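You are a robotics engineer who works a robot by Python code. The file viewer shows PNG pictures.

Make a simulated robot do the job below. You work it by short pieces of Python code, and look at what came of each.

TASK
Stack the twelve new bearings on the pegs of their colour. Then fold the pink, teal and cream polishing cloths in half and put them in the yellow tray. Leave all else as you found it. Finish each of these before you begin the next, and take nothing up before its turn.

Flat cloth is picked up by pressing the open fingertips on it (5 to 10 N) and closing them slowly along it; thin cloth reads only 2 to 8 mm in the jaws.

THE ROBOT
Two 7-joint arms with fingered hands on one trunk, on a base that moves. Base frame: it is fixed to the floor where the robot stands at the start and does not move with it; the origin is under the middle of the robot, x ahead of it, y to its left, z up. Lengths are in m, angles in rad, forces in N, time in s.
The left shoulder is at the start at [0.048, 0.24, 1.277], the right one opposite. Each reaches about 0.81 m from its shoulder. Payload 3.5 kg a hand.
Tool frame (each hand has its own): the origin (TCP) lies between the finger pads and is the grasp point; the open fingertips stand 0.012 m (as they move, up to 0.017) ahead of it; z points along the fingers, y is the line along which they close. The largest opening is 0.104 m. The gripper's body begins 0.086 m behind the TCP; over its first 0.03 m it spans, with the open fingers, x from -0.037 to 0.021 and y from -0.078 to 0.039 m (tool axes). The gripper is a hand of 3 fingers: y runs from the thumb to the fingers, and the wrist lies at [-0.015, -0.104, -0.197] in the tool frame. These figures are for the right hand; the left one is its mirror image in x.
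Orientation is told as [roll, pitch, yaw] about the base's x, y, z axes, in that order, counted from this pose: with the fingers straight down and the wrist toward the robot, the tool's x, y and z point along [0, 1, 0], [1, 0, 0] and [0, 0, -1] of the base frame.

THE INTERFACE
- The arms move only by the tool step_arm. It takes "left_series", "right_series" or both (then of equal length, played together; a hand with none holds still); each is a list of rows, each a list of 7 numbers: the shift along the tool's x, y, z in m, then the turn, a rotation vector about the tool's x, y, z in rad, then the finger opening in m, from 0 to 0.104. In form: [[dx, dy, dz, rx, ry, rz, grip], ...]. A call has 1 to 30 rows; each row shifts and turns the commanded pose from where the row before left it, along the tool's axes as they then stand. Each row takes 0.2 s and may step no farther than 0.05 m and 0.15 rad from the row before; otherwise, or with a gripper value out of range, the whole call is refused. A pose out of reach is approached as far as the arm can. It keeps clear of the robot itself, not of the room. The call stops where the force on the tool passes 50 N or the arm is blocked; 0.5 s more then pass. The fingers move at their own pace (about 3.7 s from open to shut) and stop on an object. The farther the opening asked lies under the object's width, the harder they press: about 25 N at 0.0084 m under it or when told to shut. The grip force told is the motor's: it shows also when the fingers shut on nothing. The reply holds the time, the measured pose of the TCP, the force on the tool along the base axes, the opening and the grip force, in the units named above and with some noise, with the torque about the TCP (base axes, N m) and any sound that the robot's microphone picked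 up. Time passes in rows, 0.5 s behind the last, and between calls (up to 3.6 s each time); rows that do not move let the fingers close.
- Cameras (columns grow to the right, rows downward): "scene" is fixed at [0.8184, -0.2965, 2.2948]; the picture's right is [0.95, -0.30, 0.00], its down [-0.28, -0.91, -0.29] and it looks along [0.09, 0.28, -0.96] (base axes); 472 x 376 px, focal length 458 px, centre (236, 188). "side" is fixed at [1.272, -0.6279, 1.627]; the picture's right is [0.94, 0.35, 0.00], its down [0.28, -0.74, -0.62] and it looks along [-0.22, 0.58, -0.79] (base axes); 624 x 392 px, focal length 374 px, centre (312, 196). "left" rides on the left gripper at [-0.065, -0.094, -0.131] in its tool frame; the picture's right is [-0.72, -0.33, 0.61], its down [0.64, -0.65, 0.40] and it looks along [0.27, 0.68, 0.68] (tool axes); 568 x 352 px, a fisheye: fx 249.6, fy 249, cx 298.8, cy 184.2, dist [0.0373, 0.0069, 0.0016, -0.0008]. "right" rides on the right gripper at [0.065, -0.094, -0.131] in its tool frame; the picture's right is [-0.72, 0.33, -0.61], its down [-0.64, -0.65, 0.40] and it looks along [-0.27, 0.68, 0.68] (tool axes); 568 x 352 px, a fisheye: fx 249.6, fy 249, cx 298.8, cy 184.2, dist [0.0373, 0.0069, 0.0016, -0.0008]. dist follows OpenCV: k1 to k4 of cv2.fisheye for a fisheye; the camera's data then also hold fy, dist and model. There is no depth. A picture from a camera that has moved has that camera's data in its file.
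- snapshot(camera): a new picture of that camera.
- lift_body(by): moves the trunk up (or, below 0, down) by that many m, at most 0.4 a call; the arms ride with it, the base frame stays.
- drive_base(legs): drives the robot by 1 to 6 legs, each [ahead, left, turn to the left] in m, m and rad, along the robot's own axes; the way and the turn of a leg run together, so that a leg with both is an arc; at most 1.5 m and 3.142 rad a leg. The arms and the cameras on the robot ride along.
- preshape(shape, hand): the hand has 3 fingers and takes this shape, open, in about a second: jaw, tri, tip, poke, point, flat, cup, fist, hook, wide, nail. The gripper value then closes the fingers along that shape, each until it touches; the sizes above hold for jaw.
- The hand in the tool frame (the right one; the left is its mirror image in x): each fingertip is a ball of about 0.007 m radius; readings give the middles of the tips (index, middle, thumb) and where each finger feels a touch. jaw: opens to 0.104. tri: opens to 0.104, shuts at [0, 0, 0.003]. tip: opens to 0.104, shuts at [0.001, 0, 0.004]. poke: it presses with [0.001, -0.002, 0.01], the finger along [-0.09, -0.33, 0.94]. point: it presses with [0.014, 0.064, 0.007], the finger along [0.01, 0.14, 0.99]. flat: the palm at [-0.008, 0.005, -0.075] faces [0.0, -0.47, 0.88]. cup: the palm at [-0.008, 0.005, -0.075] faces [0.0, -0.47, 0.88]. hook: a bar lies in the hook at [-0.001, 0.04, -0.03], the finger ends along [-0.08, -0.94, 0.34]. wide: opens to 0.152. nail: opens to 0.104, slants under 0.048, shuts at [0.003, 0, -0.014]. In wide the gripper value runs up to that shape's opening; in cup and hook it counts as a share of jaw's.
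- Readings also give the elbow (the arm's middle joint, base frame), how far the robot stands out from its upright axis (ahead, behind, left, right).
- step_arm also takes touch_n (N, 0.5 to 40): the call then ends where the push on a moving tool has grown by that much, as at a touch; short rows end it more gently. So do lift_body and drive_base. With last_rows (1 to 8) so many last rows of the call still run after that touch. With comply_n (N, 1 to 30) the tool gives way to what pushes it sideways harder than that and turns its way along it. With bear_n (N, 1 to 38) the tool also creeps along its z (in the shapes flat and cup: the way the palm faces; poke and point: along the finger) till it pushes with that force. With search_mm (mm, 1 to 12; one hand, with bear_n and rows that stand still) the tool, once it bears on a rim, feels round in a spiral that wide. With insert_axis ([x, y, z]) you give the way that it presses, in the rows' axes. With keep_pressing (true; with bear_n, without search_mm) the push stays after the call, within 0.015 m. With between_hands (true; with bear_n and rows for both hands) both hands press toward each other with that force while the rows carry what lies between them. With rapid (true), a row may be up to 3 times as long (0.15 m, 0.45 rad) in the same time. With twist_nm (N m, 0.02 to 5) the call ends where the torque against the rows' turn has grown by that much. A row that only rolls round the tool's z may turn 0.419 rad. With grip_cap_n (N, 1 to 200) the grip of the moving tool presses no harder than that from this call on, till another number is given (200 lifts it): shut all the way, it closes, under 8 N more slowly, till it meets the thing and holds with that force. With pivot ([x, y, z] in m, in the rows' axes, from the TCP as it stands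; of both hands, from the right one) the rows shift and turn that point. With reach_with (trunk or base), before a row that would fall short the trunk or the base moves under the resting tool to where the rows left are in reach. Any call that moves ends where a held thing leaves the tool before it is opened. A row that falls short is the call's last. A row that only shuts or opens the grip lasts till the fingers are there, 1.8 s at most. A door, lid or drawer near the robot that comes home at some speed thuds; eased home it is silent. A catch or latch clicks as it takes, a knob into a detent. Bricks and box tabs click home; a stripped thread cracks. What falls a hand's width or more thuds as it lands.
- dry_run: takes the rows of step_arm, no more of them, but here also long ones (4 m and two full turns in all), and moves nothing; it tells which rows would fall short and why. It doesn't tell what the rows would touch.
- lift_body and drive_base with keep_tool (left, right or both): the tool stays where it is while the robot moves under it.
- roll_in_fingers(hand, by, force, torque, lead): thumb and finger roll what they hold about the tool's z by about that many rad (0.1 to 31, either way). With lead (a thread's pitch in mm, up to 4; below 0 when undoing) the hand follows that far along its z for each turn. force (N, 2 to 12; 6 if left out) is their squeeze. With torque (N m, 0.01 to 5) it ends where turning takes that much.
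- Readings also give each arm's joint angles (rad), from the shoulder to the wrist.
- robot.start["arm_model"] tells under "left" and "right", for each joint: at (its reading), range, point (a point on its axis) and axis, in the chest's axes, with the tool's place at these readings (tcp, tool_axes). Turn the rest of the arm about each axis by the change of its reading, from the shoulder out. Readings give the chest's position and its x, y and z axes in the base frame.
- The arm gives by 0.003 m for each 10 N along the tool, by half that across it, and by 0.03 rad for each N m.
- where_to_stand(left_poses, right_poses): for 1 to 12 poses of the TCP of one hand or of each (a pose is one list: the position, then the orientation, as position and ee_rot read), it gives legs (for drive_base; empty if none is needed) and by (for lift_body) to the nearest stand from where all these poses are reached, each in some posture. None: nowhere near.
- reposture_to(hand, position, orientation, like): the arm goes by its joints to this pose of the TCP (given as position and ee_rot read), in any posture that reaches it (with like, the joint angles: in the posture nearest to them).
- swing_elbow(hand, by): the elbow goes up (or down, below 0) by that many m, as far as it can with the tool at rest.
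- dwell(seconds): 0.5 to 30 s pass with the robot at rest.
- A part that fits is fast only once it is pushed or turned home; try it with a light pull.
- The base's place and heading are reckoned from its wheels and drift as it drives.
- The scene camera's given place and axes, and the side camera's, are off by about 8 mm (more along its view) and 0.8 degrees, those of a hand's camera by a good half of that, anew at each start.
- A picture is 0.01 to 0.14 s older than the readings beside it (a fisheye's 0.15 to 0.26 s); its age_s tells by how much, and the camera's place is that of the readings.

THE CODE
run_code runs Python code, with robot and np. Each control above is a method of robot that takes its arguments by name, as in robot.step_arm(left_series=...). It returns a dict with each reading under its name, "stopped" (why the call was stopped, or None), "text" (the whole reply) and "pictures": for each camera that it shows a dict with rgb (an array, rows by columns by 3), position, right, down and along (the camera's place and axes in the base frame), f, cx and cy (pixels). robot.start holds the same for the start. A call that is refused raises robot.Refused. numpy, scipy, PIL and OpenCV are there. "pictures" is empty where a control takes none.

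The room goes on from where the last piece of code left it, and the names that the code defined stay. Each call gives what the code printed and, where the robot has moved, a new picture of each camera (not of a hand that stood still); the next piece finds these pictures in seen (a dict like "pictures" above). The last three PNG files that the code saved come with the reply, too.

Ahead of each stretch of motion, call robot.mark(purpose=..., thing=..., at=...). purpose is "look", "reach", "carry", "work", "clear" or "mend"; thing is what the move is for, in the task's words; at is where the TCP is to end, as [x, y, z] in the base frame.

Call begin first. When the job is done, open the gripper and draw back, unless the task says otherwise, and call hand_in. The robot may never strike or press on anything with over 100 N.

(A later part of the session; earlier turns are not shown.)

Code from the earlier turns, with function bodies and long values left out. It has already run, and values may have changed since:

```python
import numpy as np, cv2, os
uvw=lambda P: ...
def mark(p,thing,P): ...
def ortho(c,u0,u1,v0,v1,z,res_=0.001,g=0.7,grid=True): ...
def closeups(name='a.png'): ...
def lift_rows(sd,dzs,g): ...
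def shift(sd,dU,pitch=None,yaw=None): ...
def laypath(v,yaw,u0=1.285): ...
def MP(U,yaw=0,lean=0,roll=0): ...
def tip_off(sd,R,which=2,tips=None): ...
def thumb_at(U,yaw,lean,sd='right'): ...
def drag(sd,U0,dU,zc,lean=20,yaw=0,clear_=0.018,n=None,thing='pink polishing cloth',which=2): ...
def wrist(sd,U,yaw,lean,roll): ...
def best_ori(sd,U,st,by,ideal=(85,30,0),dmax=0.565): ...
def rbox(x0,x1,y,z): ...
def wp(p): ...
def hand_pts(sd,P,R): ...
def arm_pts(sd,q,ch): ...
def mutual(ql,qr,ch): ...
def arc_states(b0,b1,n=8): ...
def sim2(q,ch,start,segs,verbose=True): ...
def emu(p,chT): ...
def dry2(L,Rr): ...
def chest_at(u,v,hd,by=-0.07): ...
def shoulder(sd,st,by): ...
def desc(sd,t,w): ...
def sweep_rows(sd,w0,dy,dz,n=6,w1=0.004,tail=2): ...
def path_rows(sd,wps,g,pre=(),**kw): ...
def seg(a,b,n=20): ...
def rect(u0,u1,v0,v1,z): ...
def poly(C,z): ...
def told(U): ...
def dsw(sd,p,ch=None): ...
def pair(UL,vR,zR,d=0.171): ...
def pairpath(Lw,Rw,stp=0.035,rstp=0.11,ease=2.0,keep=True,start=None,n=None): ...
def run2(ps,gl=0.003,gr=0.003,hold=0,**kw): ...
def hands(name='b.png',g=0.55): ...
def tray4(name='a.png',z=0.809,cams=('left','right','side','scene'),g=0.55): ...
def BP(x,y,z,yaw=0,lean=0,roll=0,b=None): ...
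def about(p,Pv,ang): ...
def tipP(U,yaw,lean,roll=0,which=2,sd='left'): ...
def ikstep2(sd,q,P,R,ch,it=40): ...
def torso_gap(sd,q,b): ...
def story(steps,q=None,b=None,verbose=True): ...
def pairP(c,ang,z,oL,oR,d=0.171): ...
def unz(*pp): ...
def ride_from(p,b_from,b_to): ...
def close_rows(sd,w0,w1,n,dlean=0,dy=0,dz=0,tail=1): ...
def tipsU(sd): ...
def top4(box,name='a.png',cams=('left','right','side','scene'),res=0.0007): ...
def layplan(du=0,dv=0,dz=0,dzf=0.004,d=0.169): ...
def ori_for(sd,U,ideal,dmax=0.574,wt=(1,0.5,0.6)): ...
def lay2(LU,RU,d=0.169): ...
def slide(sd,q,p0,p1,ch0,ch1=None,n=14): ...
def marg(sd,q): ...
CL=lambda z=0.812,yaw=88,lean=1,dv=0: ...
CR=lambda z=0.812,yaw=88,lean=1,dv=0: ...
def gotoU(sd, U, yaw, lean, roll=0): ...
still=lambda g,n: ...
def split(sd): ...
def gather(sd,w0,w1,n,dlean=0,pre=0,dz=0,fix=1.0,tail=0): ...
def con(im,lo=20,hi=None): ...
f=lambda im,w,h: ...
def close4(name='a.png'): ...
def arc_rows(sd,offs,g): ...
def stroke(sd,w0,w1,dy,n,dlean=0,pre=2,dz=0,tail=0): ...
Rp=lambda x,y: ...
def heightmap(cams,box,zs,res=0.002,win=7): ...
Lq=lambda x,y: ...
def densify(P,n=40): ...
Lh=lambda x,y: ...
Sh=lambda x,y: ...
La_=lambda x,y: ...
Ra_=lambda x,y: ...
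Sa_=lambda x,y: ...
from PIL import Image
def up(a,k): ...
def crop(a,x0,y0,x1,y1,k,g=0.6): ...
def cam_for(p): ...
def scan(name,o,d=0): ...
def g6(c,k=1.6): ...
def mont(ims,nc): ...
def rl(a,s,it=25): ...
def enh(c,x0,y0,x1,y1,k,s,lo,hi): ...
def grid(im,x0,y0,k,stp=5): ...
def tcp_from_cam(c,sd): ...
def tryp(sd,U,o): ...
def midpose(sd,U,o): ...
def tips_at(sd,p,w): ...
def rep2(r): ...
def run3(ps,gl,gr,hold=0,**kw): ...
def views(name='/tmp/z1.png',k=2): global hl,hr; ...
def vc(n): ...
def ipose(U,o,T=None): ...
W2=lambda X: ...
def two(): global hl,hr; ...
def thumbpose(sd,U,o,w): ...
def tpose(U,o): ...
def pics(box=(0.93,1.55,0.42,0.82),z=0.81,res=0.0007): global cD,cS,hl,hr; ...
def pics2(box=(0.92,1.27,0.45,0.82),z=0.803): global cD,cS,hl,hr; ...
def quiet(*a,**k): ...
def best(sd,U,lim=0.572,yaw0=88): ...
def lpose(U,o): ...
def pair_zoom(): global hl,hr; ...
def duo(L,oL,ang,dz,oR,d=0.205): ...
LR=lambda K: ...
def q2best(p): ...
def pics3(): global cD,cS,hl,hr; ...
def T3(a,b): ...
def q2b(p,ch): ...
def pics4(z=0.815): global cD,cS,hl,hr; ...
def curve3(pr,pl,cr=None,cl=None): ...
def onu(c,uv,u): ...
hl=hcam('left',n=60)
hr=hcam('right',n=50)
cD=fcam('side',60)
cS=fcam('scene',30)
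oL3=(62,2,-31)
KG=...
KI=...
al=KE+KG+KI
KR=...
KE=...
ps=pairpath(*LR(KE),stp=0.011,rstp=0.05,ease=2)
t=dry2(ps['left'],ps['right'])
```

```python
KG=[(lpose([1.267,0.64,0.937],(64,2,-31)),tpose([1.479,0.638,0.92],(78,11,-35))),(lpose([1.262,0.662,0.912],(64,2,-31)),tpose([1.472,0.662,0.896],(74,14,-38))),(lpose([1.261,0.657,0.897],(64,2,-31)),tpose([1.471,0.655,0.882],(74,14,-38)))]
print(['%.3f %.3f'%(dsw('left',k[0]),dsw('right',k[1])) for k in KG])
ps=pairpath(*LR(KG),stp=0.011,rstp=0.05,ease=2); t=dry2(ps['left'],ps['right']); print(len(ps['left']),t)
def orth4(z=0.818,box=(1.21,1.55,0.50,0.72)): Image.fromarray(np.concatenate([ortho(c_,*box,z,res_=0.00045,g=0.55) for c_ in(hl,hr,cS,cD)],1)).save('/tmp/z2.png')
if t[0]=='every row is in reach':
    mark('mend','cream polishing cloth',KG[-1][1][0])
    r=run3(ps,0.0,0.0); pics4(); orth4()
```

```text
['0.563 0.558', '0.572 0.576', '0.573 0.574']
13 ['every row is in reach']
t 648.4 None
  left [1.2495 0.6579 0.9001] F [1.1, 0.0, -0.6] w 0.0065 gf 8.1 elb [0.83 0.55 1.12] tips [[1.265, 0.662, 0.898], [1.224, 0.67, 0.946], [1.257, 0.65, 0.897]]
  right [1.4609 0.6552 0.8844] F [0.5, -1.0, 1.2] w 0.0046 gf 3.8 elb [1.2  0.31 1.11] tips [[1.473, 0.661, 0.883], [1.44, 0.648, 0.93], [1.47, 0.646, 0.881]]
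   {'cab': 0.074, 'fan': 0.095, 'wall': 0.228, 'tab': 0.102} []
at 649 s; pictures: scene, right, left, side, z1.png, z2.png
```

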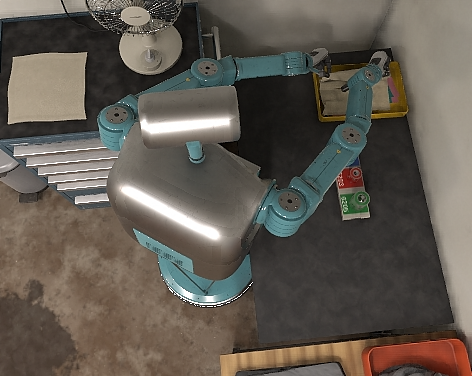

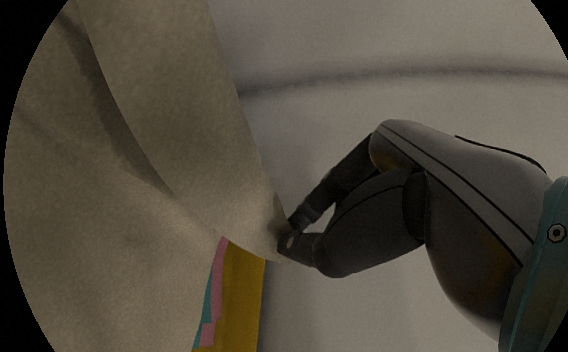

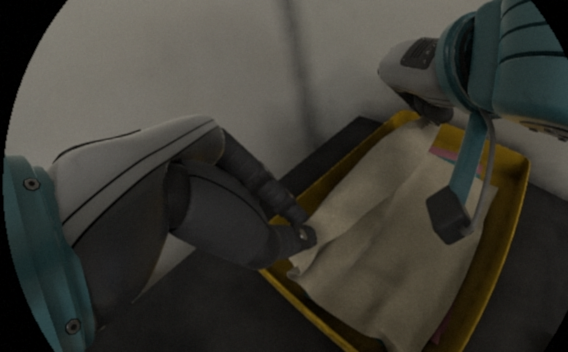

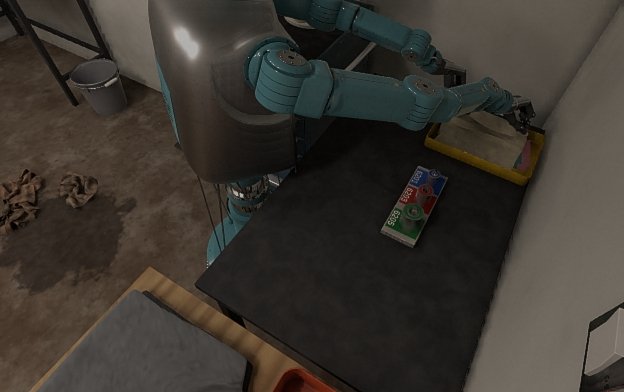

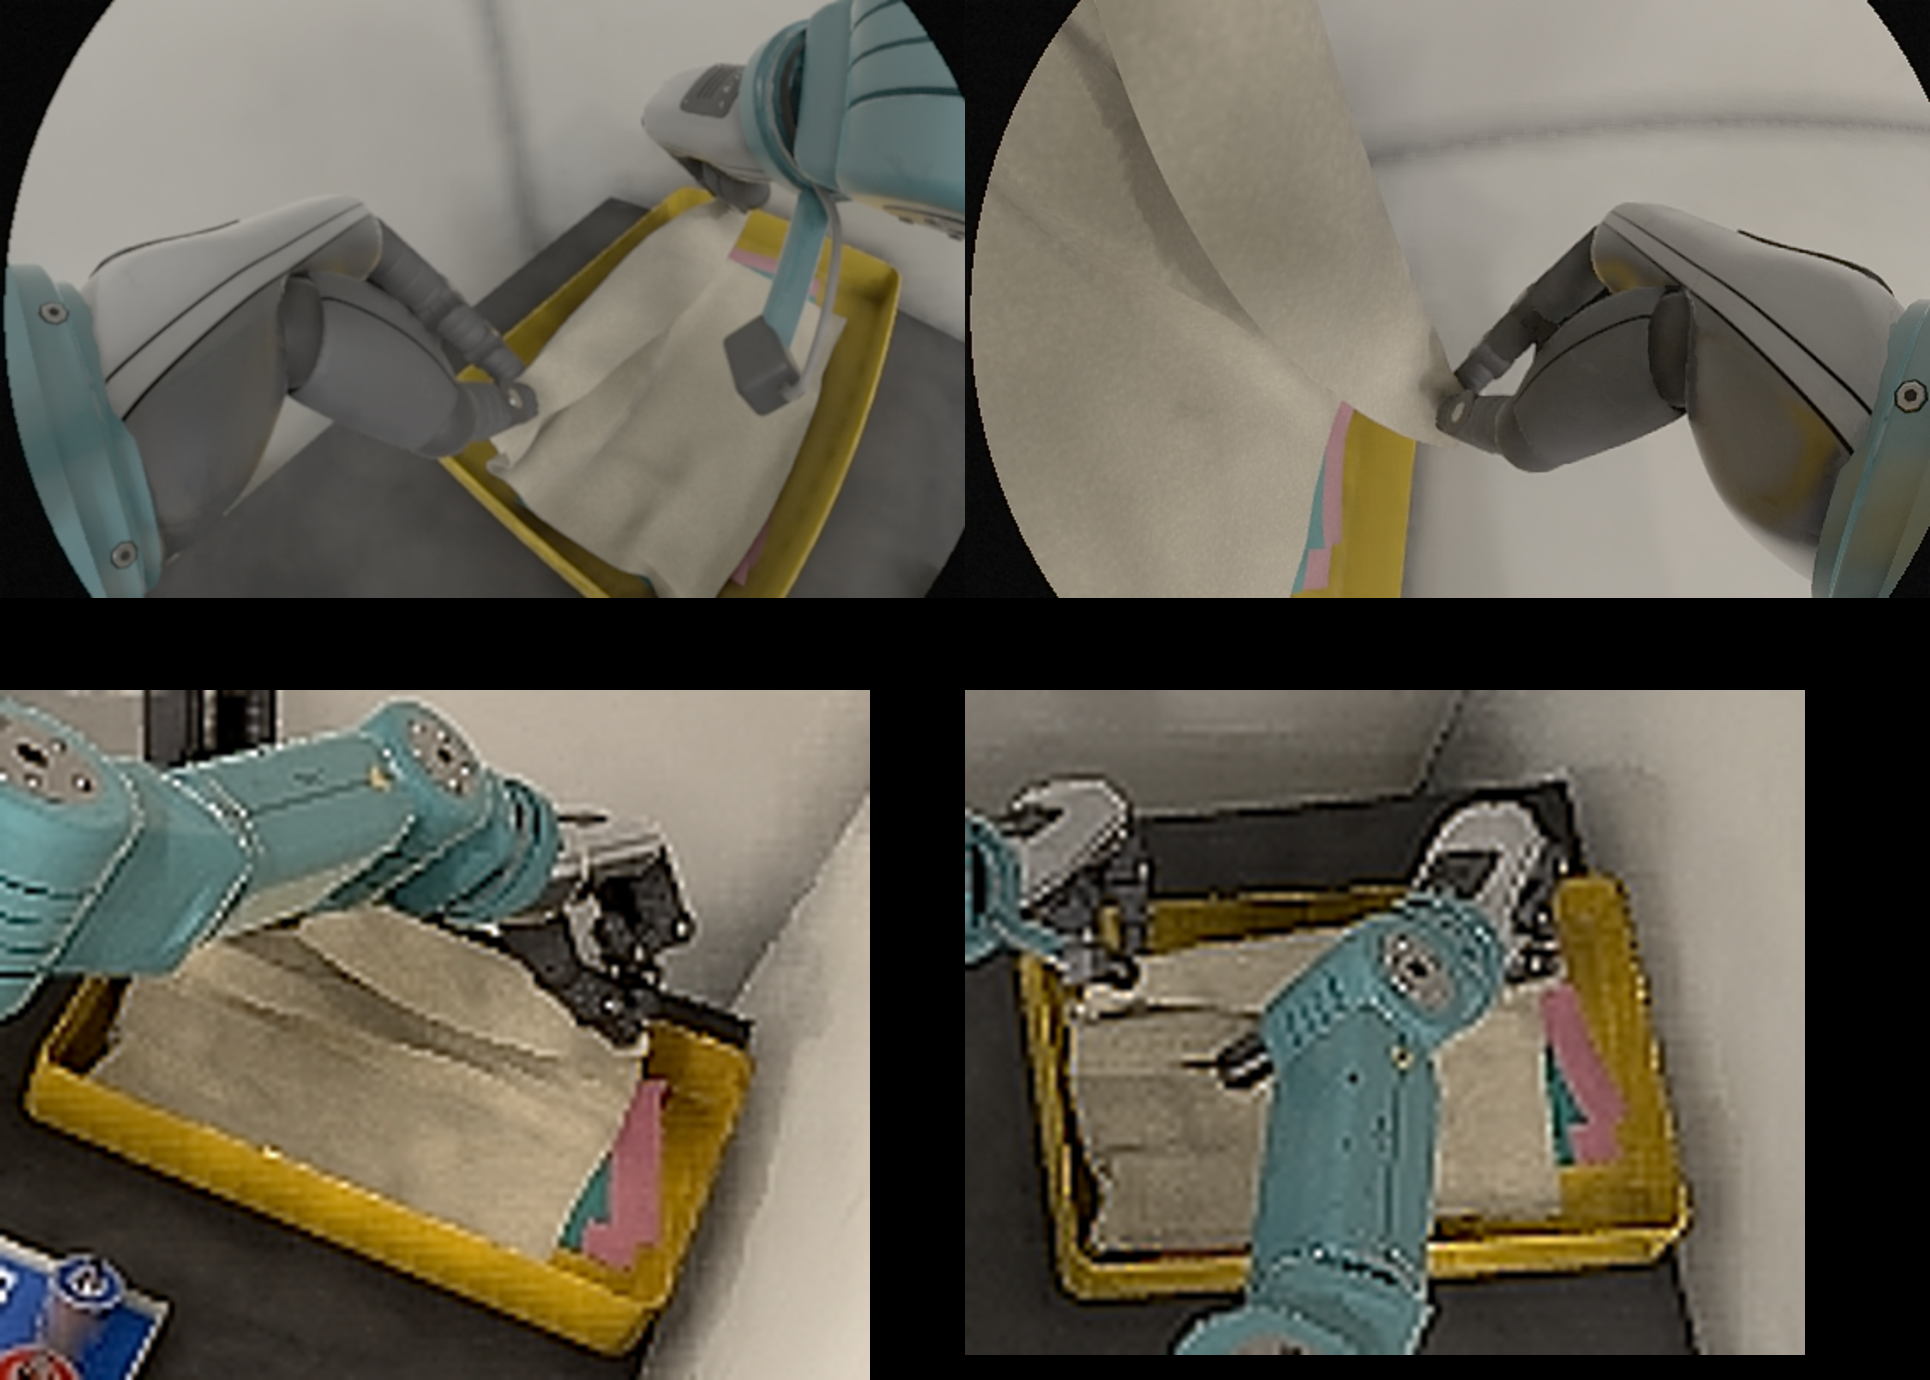

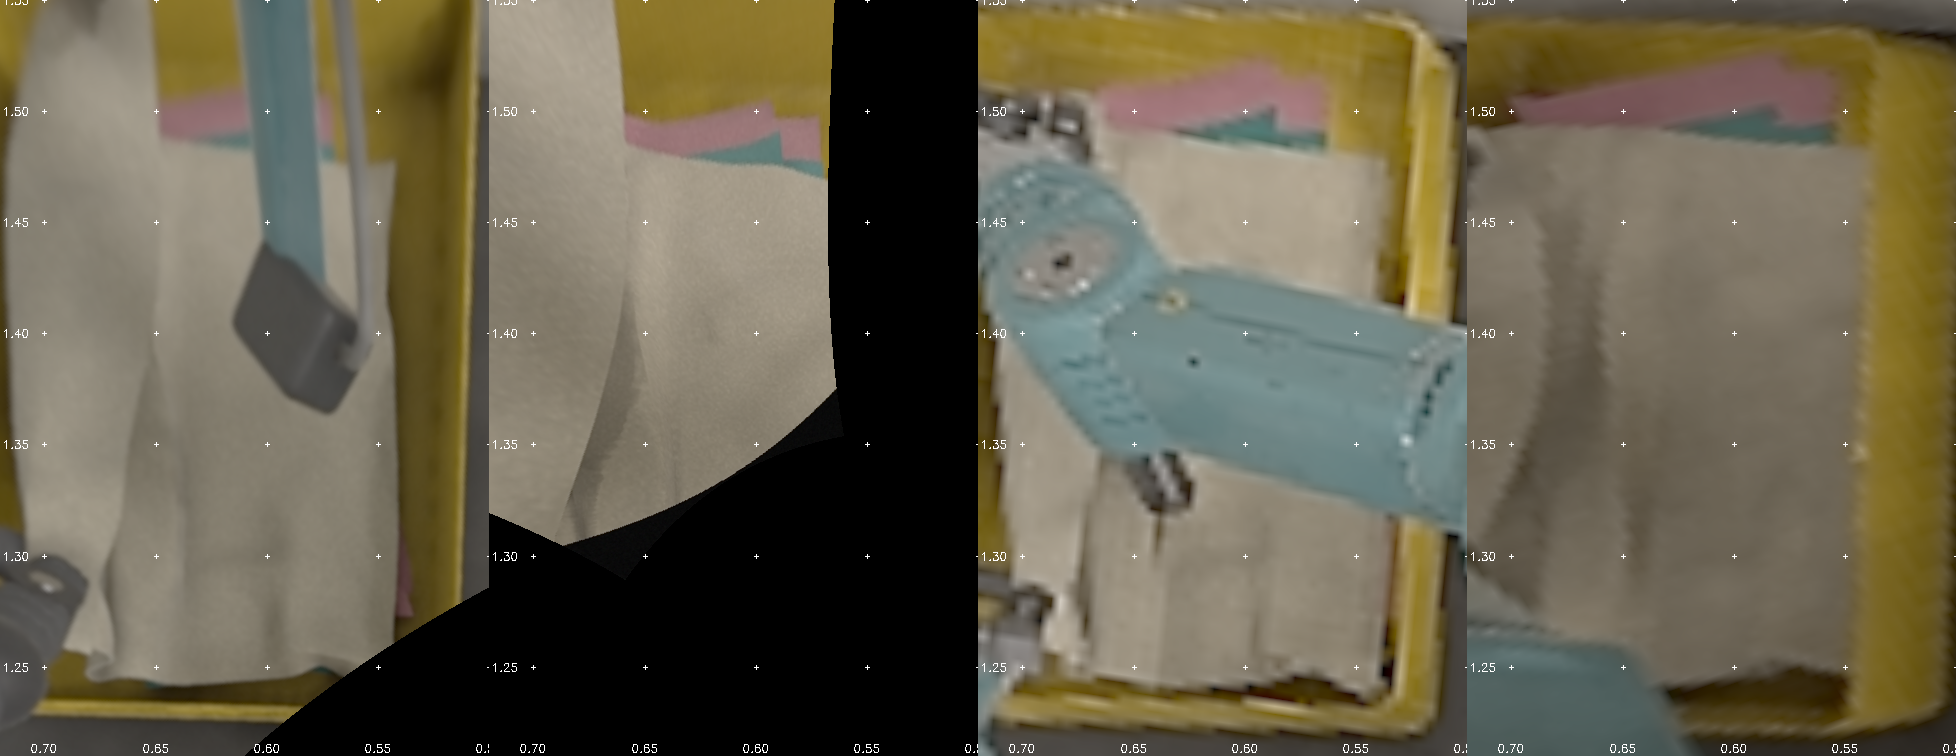

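```python
import inspect
pics4()
```

```text
at 649 s; pictures: z1.png
```

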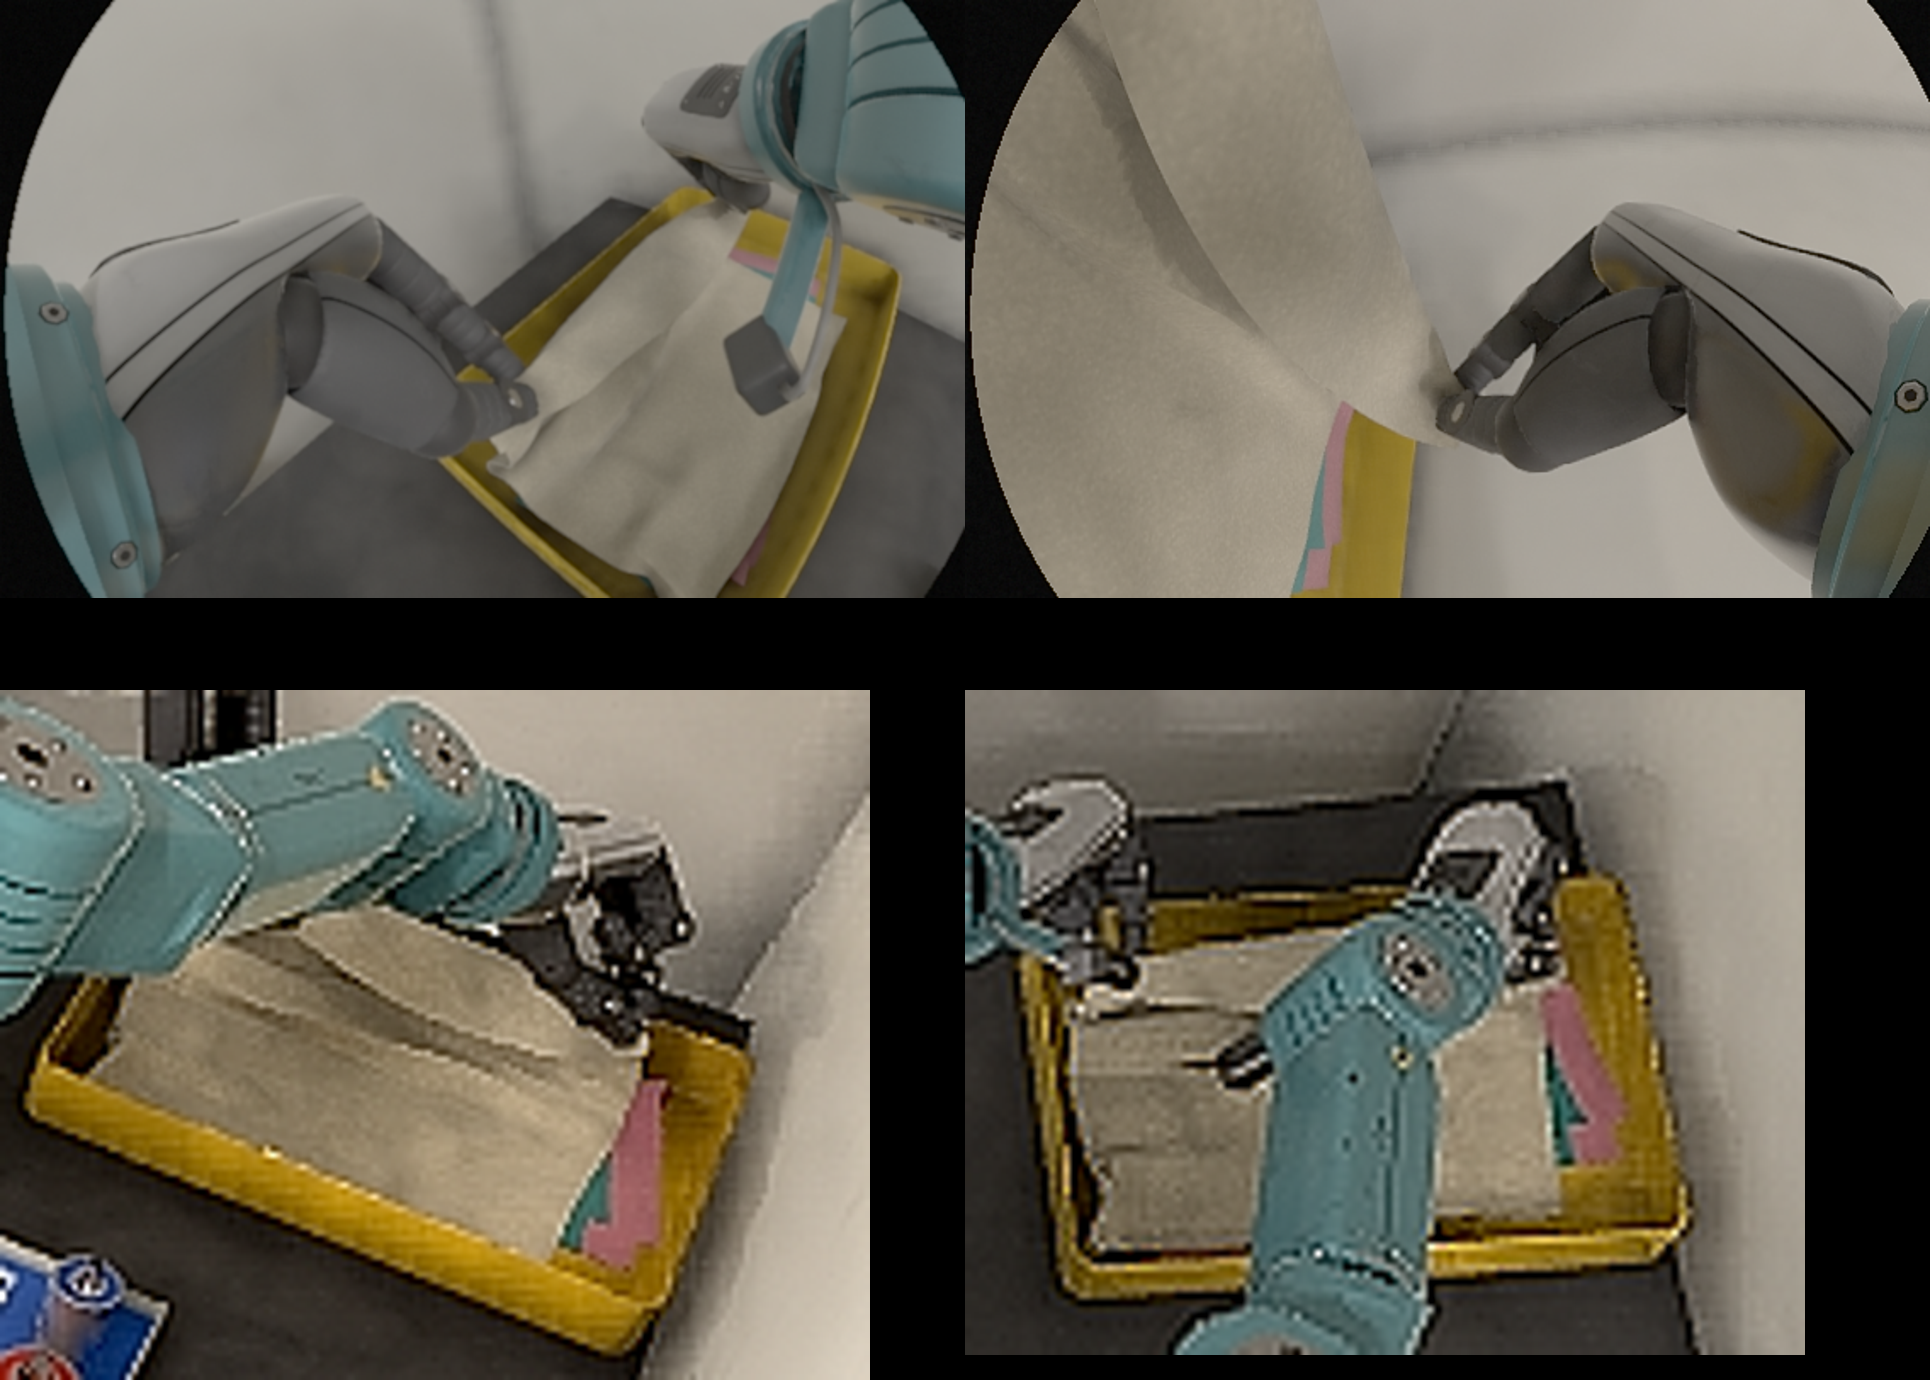

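```python
K=[(lpose([1.262,0.622,0.884],(62,2,-31)),tpose([1.473,0.627,0.874],(78,10,-37))),
   (lpose([1.264,0.590,0.864],(61,2,-31)),tpose([1.476,0.600,0.860],(80,6,-36)))]
q,w=story([('go',LR(K))]); print(w)
ps=pairpath(*LR(K),stp=0.011,rstp=0.05,ease=2)
d=dry2(ps['left'],ps['right']); print(d, len(ps['left']))
```

```text
go cab/fan/wall/mutual/torso [0.056 0.094 0.065 0.05  0.08 ] err 0.0002 
   L [1.25 0.59 0.87] elb [0.83 0.53 1.1 ] [ 1.32 -0.27 -1.65  0.71  0.65 -0.65  1.67] 
   R [1.47 0.6  0.86] elb [1.25 0.25 1.11] [ 1.35  0.53 -1.57  0.84  0.56 -0.55  0.36]
0.086
['every row is in reach'] 9
at 649 s; pictures: scene, side
```

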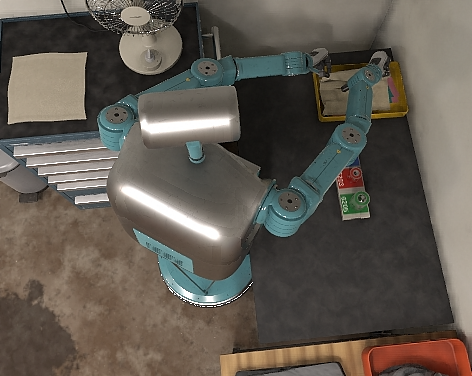

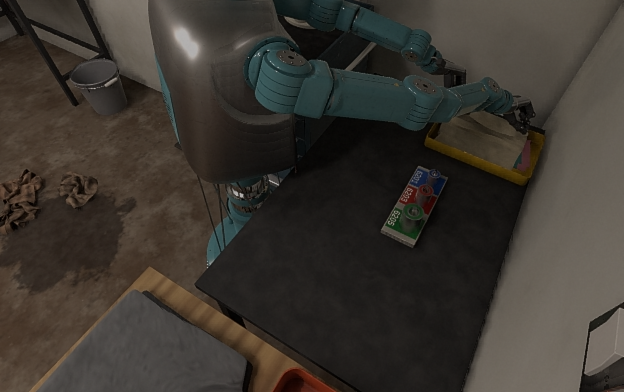

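```python
for nm,(P,R),c in [('R mid',K[-1][1],[0.065,-0.094,-0.131]),('R fin',tpose([1.478,0.588,0.83],(82,3,-35)),[0.065,-0.094,-0.131]),('L fin',lpose([1.265,0.575,0.83],(60,1,-31)),[-0.065,-0.094,-0.131])]:
    print(nm,np.round(uvw(P+R@np.array(c)),3))
mark('mend','cream polishing cloth',K[-1][0][0])
r=run3(ps,0.0,0.0,hold=1)
print(tipsU('left'),tipsU('right'))
pics4(); orth4(0.82)
```

```text
R mid [1.321 0.524 0.92 ]
R fin [1.327 0.51  0.898]
L fin [1.196 0.498 0.977]
t 650.8 None
  left [1.253  0.591  0.8669] F [1.3, 0.1, -0.6] w 0.0065 gf 7.8 elb [0.83 0.54 1.1 ] tips [[1.269, 0.595, 0.865], [1.228, 0.605, 0.913], [1.26, 0.583, 0.864]]
  right [1.4655 0.6003 0.8624] F [1.2, -0.8, 1.1] w 0.0046 gf 3.8 elb [1.25 0.25 1.12] tips [[1.477, 0.606, 0.86], [1.448, 0.596, 0.911], [1.475, 0.59, 0.86]]
   {'cab': 0.052, 'fan': 0.091, 'wall': 0.26, 'tab': 0.069} []
[[1.269, 0.595, 0.865], [1.228, 0.605, 0.913], [1.26, 0.583, 0.864]] [[1.477, 0.606, 0.86], [1.448, 0.596, 0.911], [1.475, 0.59, 0.86]]
at 651 s; pictures: scene, right, left, side, z1.png, z2.png
```

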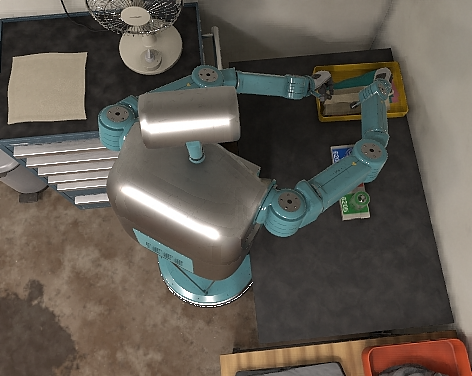

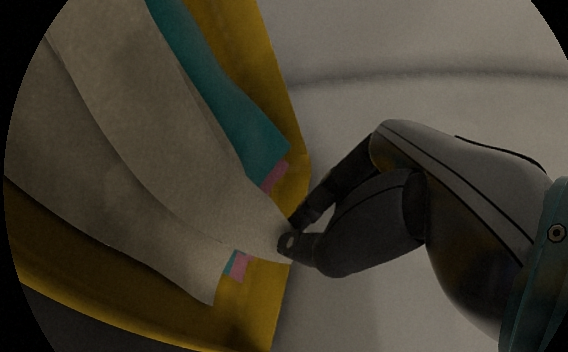

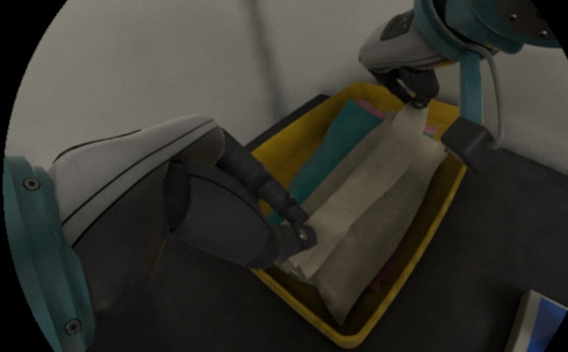

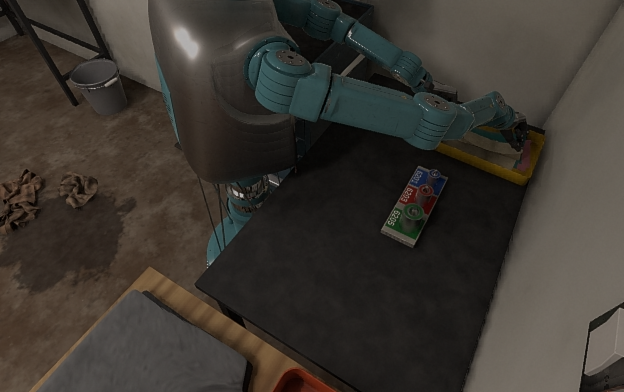

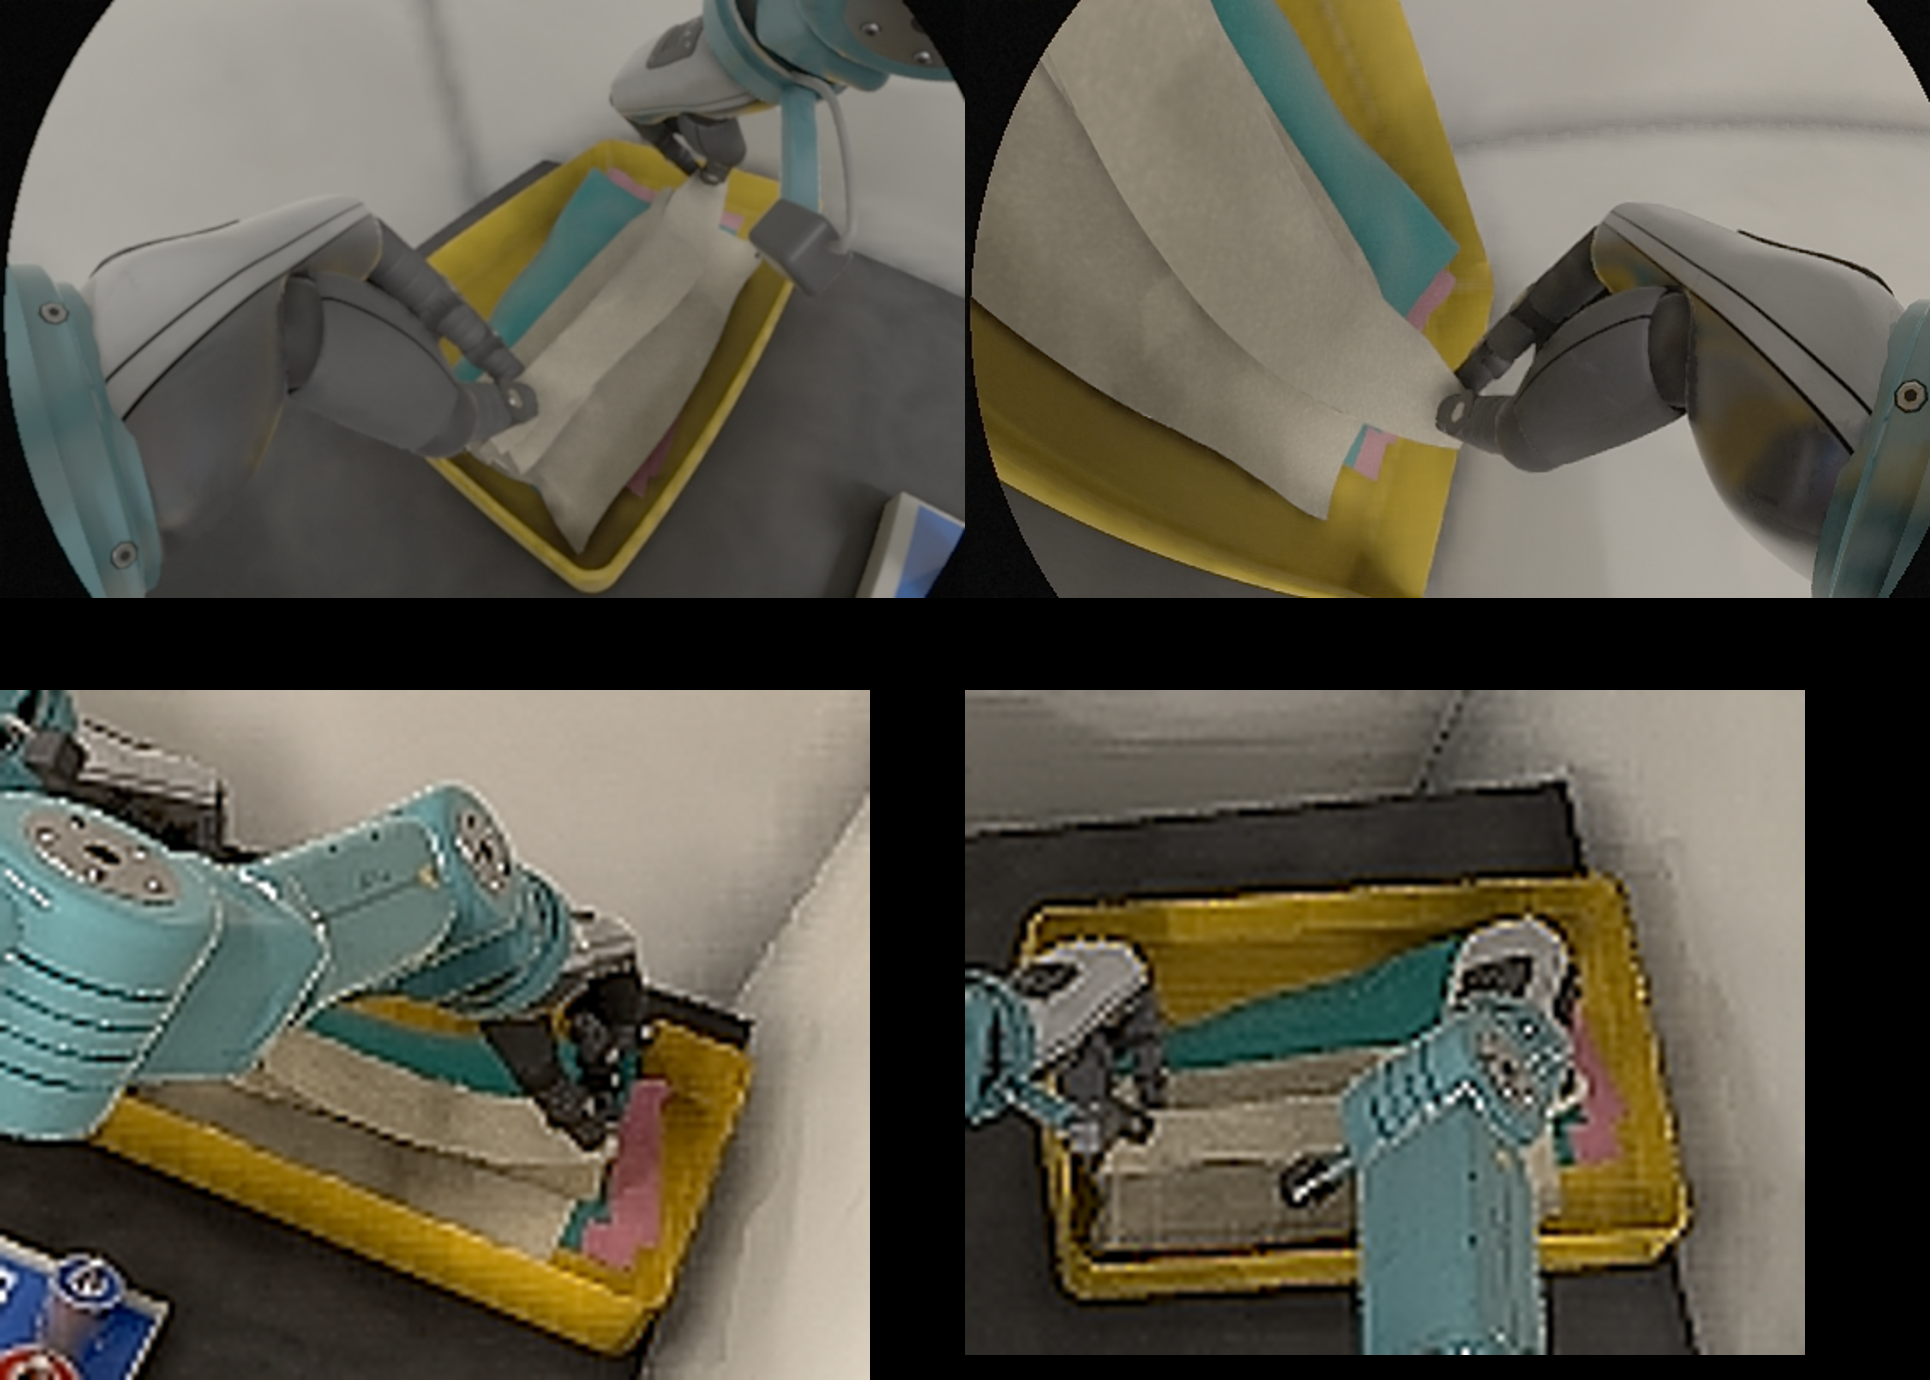

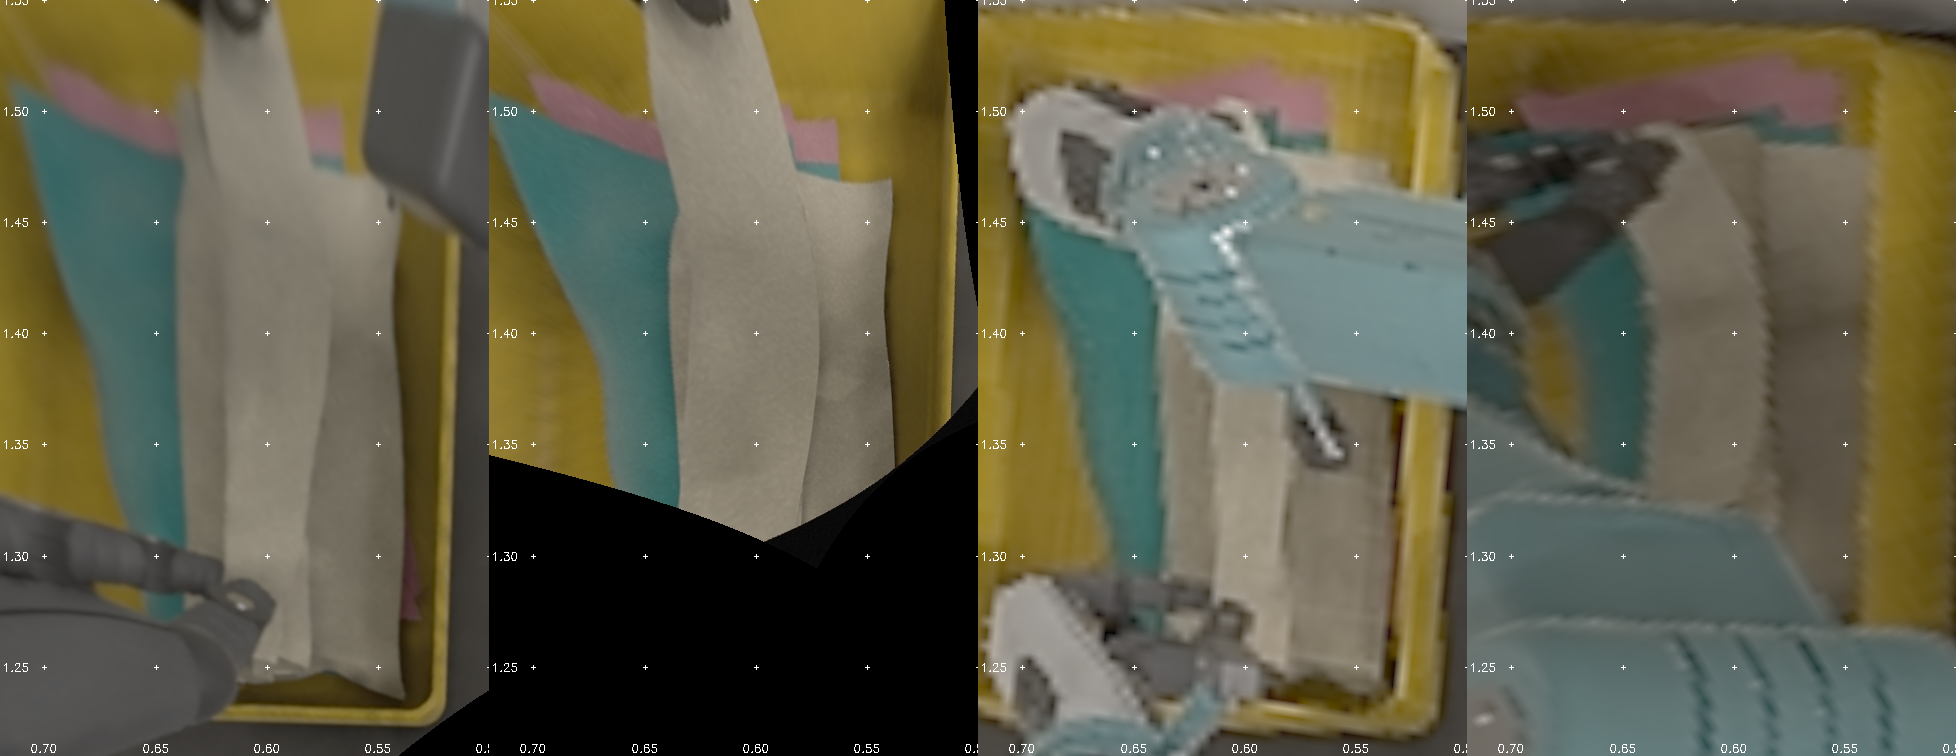

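```python
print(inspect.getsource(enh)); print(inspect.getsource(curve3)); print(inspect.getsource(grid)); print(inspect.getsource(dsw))
a=enh(cD,490,115,545,180,16,0.6,5,120); b=enh(hl,240,190,380,340,7,0.6,5,140)
mont([a,b],2).save('/tmp/z3.png')
mont([enh(hr,120,100,330,330,4.5,0.6,5,160),enh(hl,340,70,470,190,8,0.6,5,160)],2).save('/tmp/z4.png')
```

```text
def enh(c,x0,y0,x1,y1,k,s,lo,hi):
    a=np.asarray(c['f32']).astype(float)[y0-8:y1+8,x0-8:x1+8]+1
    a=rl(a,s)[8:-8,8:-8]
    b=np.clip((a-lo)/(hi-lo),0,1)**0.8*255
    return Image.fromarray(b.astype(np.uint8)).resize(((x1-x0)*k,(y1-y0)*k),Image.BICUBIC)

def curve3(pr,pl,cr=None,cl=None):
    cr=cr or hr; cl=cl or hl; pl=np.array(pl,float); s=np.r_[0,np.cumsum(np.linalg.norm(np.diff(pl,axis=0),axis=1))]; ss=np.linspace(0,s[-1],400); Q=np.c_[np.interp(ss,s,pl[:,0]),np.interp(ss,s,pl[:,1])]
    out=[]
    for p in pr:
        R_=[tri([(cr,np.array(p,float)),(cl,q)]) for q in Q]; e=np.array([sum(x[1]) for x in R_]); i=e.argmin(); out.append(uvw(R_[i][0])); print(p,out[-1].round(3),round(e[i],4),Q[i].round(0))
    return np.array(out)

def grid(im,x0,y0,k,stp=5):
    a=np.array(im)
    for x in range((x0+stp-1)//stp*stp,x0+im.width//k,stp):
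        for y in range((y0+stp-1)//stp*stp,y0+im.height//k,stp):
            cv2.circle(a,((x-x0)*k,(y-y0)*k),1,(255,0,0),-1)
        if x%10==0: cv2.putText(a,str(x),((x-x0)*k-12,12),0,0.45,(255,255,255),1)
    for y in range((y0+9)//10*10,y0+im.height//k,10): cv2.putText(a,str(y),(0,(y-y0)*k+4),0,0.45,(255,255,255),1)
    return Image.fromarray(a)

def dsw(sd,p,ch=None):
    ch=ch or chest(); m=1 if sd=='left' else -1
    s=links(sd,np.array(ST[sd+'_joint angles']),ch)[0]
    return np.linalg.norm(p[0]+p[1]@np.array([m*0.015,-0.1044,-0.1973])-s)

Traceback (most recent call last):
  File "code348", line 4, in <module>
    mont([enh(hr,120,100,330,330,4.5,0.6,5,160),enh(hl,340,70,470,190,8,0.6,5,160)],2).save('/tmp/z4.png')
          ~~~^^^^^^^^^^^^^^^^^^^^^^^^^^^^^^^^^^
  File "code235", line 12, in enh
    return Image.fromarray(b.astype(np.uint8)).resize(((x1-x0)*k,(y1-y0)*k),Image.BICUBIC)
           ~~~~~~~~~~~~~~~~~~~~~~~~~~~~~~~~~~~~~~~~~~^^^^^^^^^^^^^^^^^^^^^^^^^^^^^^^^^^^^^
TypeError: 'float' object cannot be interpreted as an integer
at 651 s; pictures: z3.png
```

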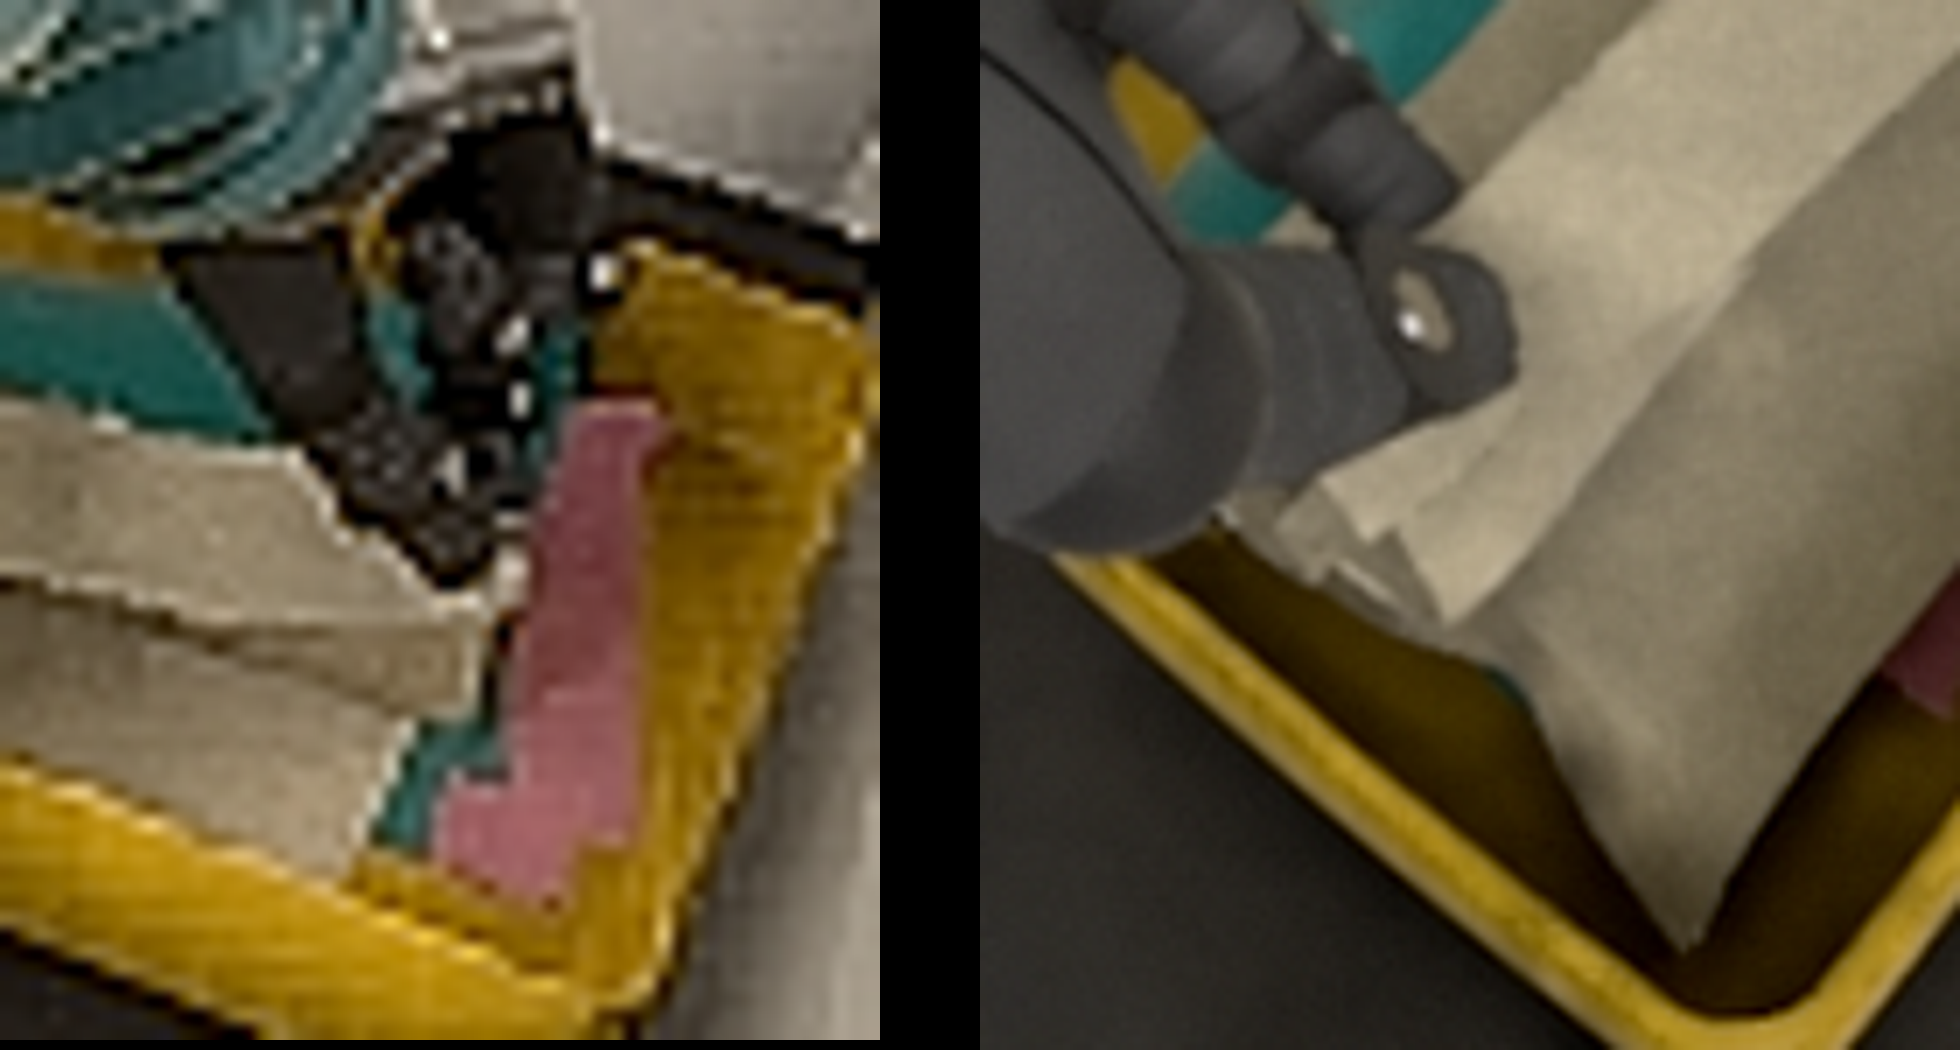

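```python
for nm,c in (('L',hl),('R',hr),('scene',cS),('side',cD)): print(nm,np.round(uvw(np.array(c['position'])),3))
def orthz(z,box=(1.22,1.52,0.52,0.66),res=0.0003): return np.concatenate([ortho(c_,*box,z,res_=res,g=0.55) for c_ in(hl,hr,cS,cD)],1)
Image.fromarray(orthz(0.82)).save('/tmp/z3.png'); Image.fromarray(orthz(0.835)).save('/tmp/z4.png')
import time
```

```text
L [1.207 0.51  1.002]
R [1.333 0.526 0.919]
scene [ 0.859 -0.142  2.294]
side [ 1.365 -0.378  1.633]
at 651 s; pictures: z3.png, z4.png
```

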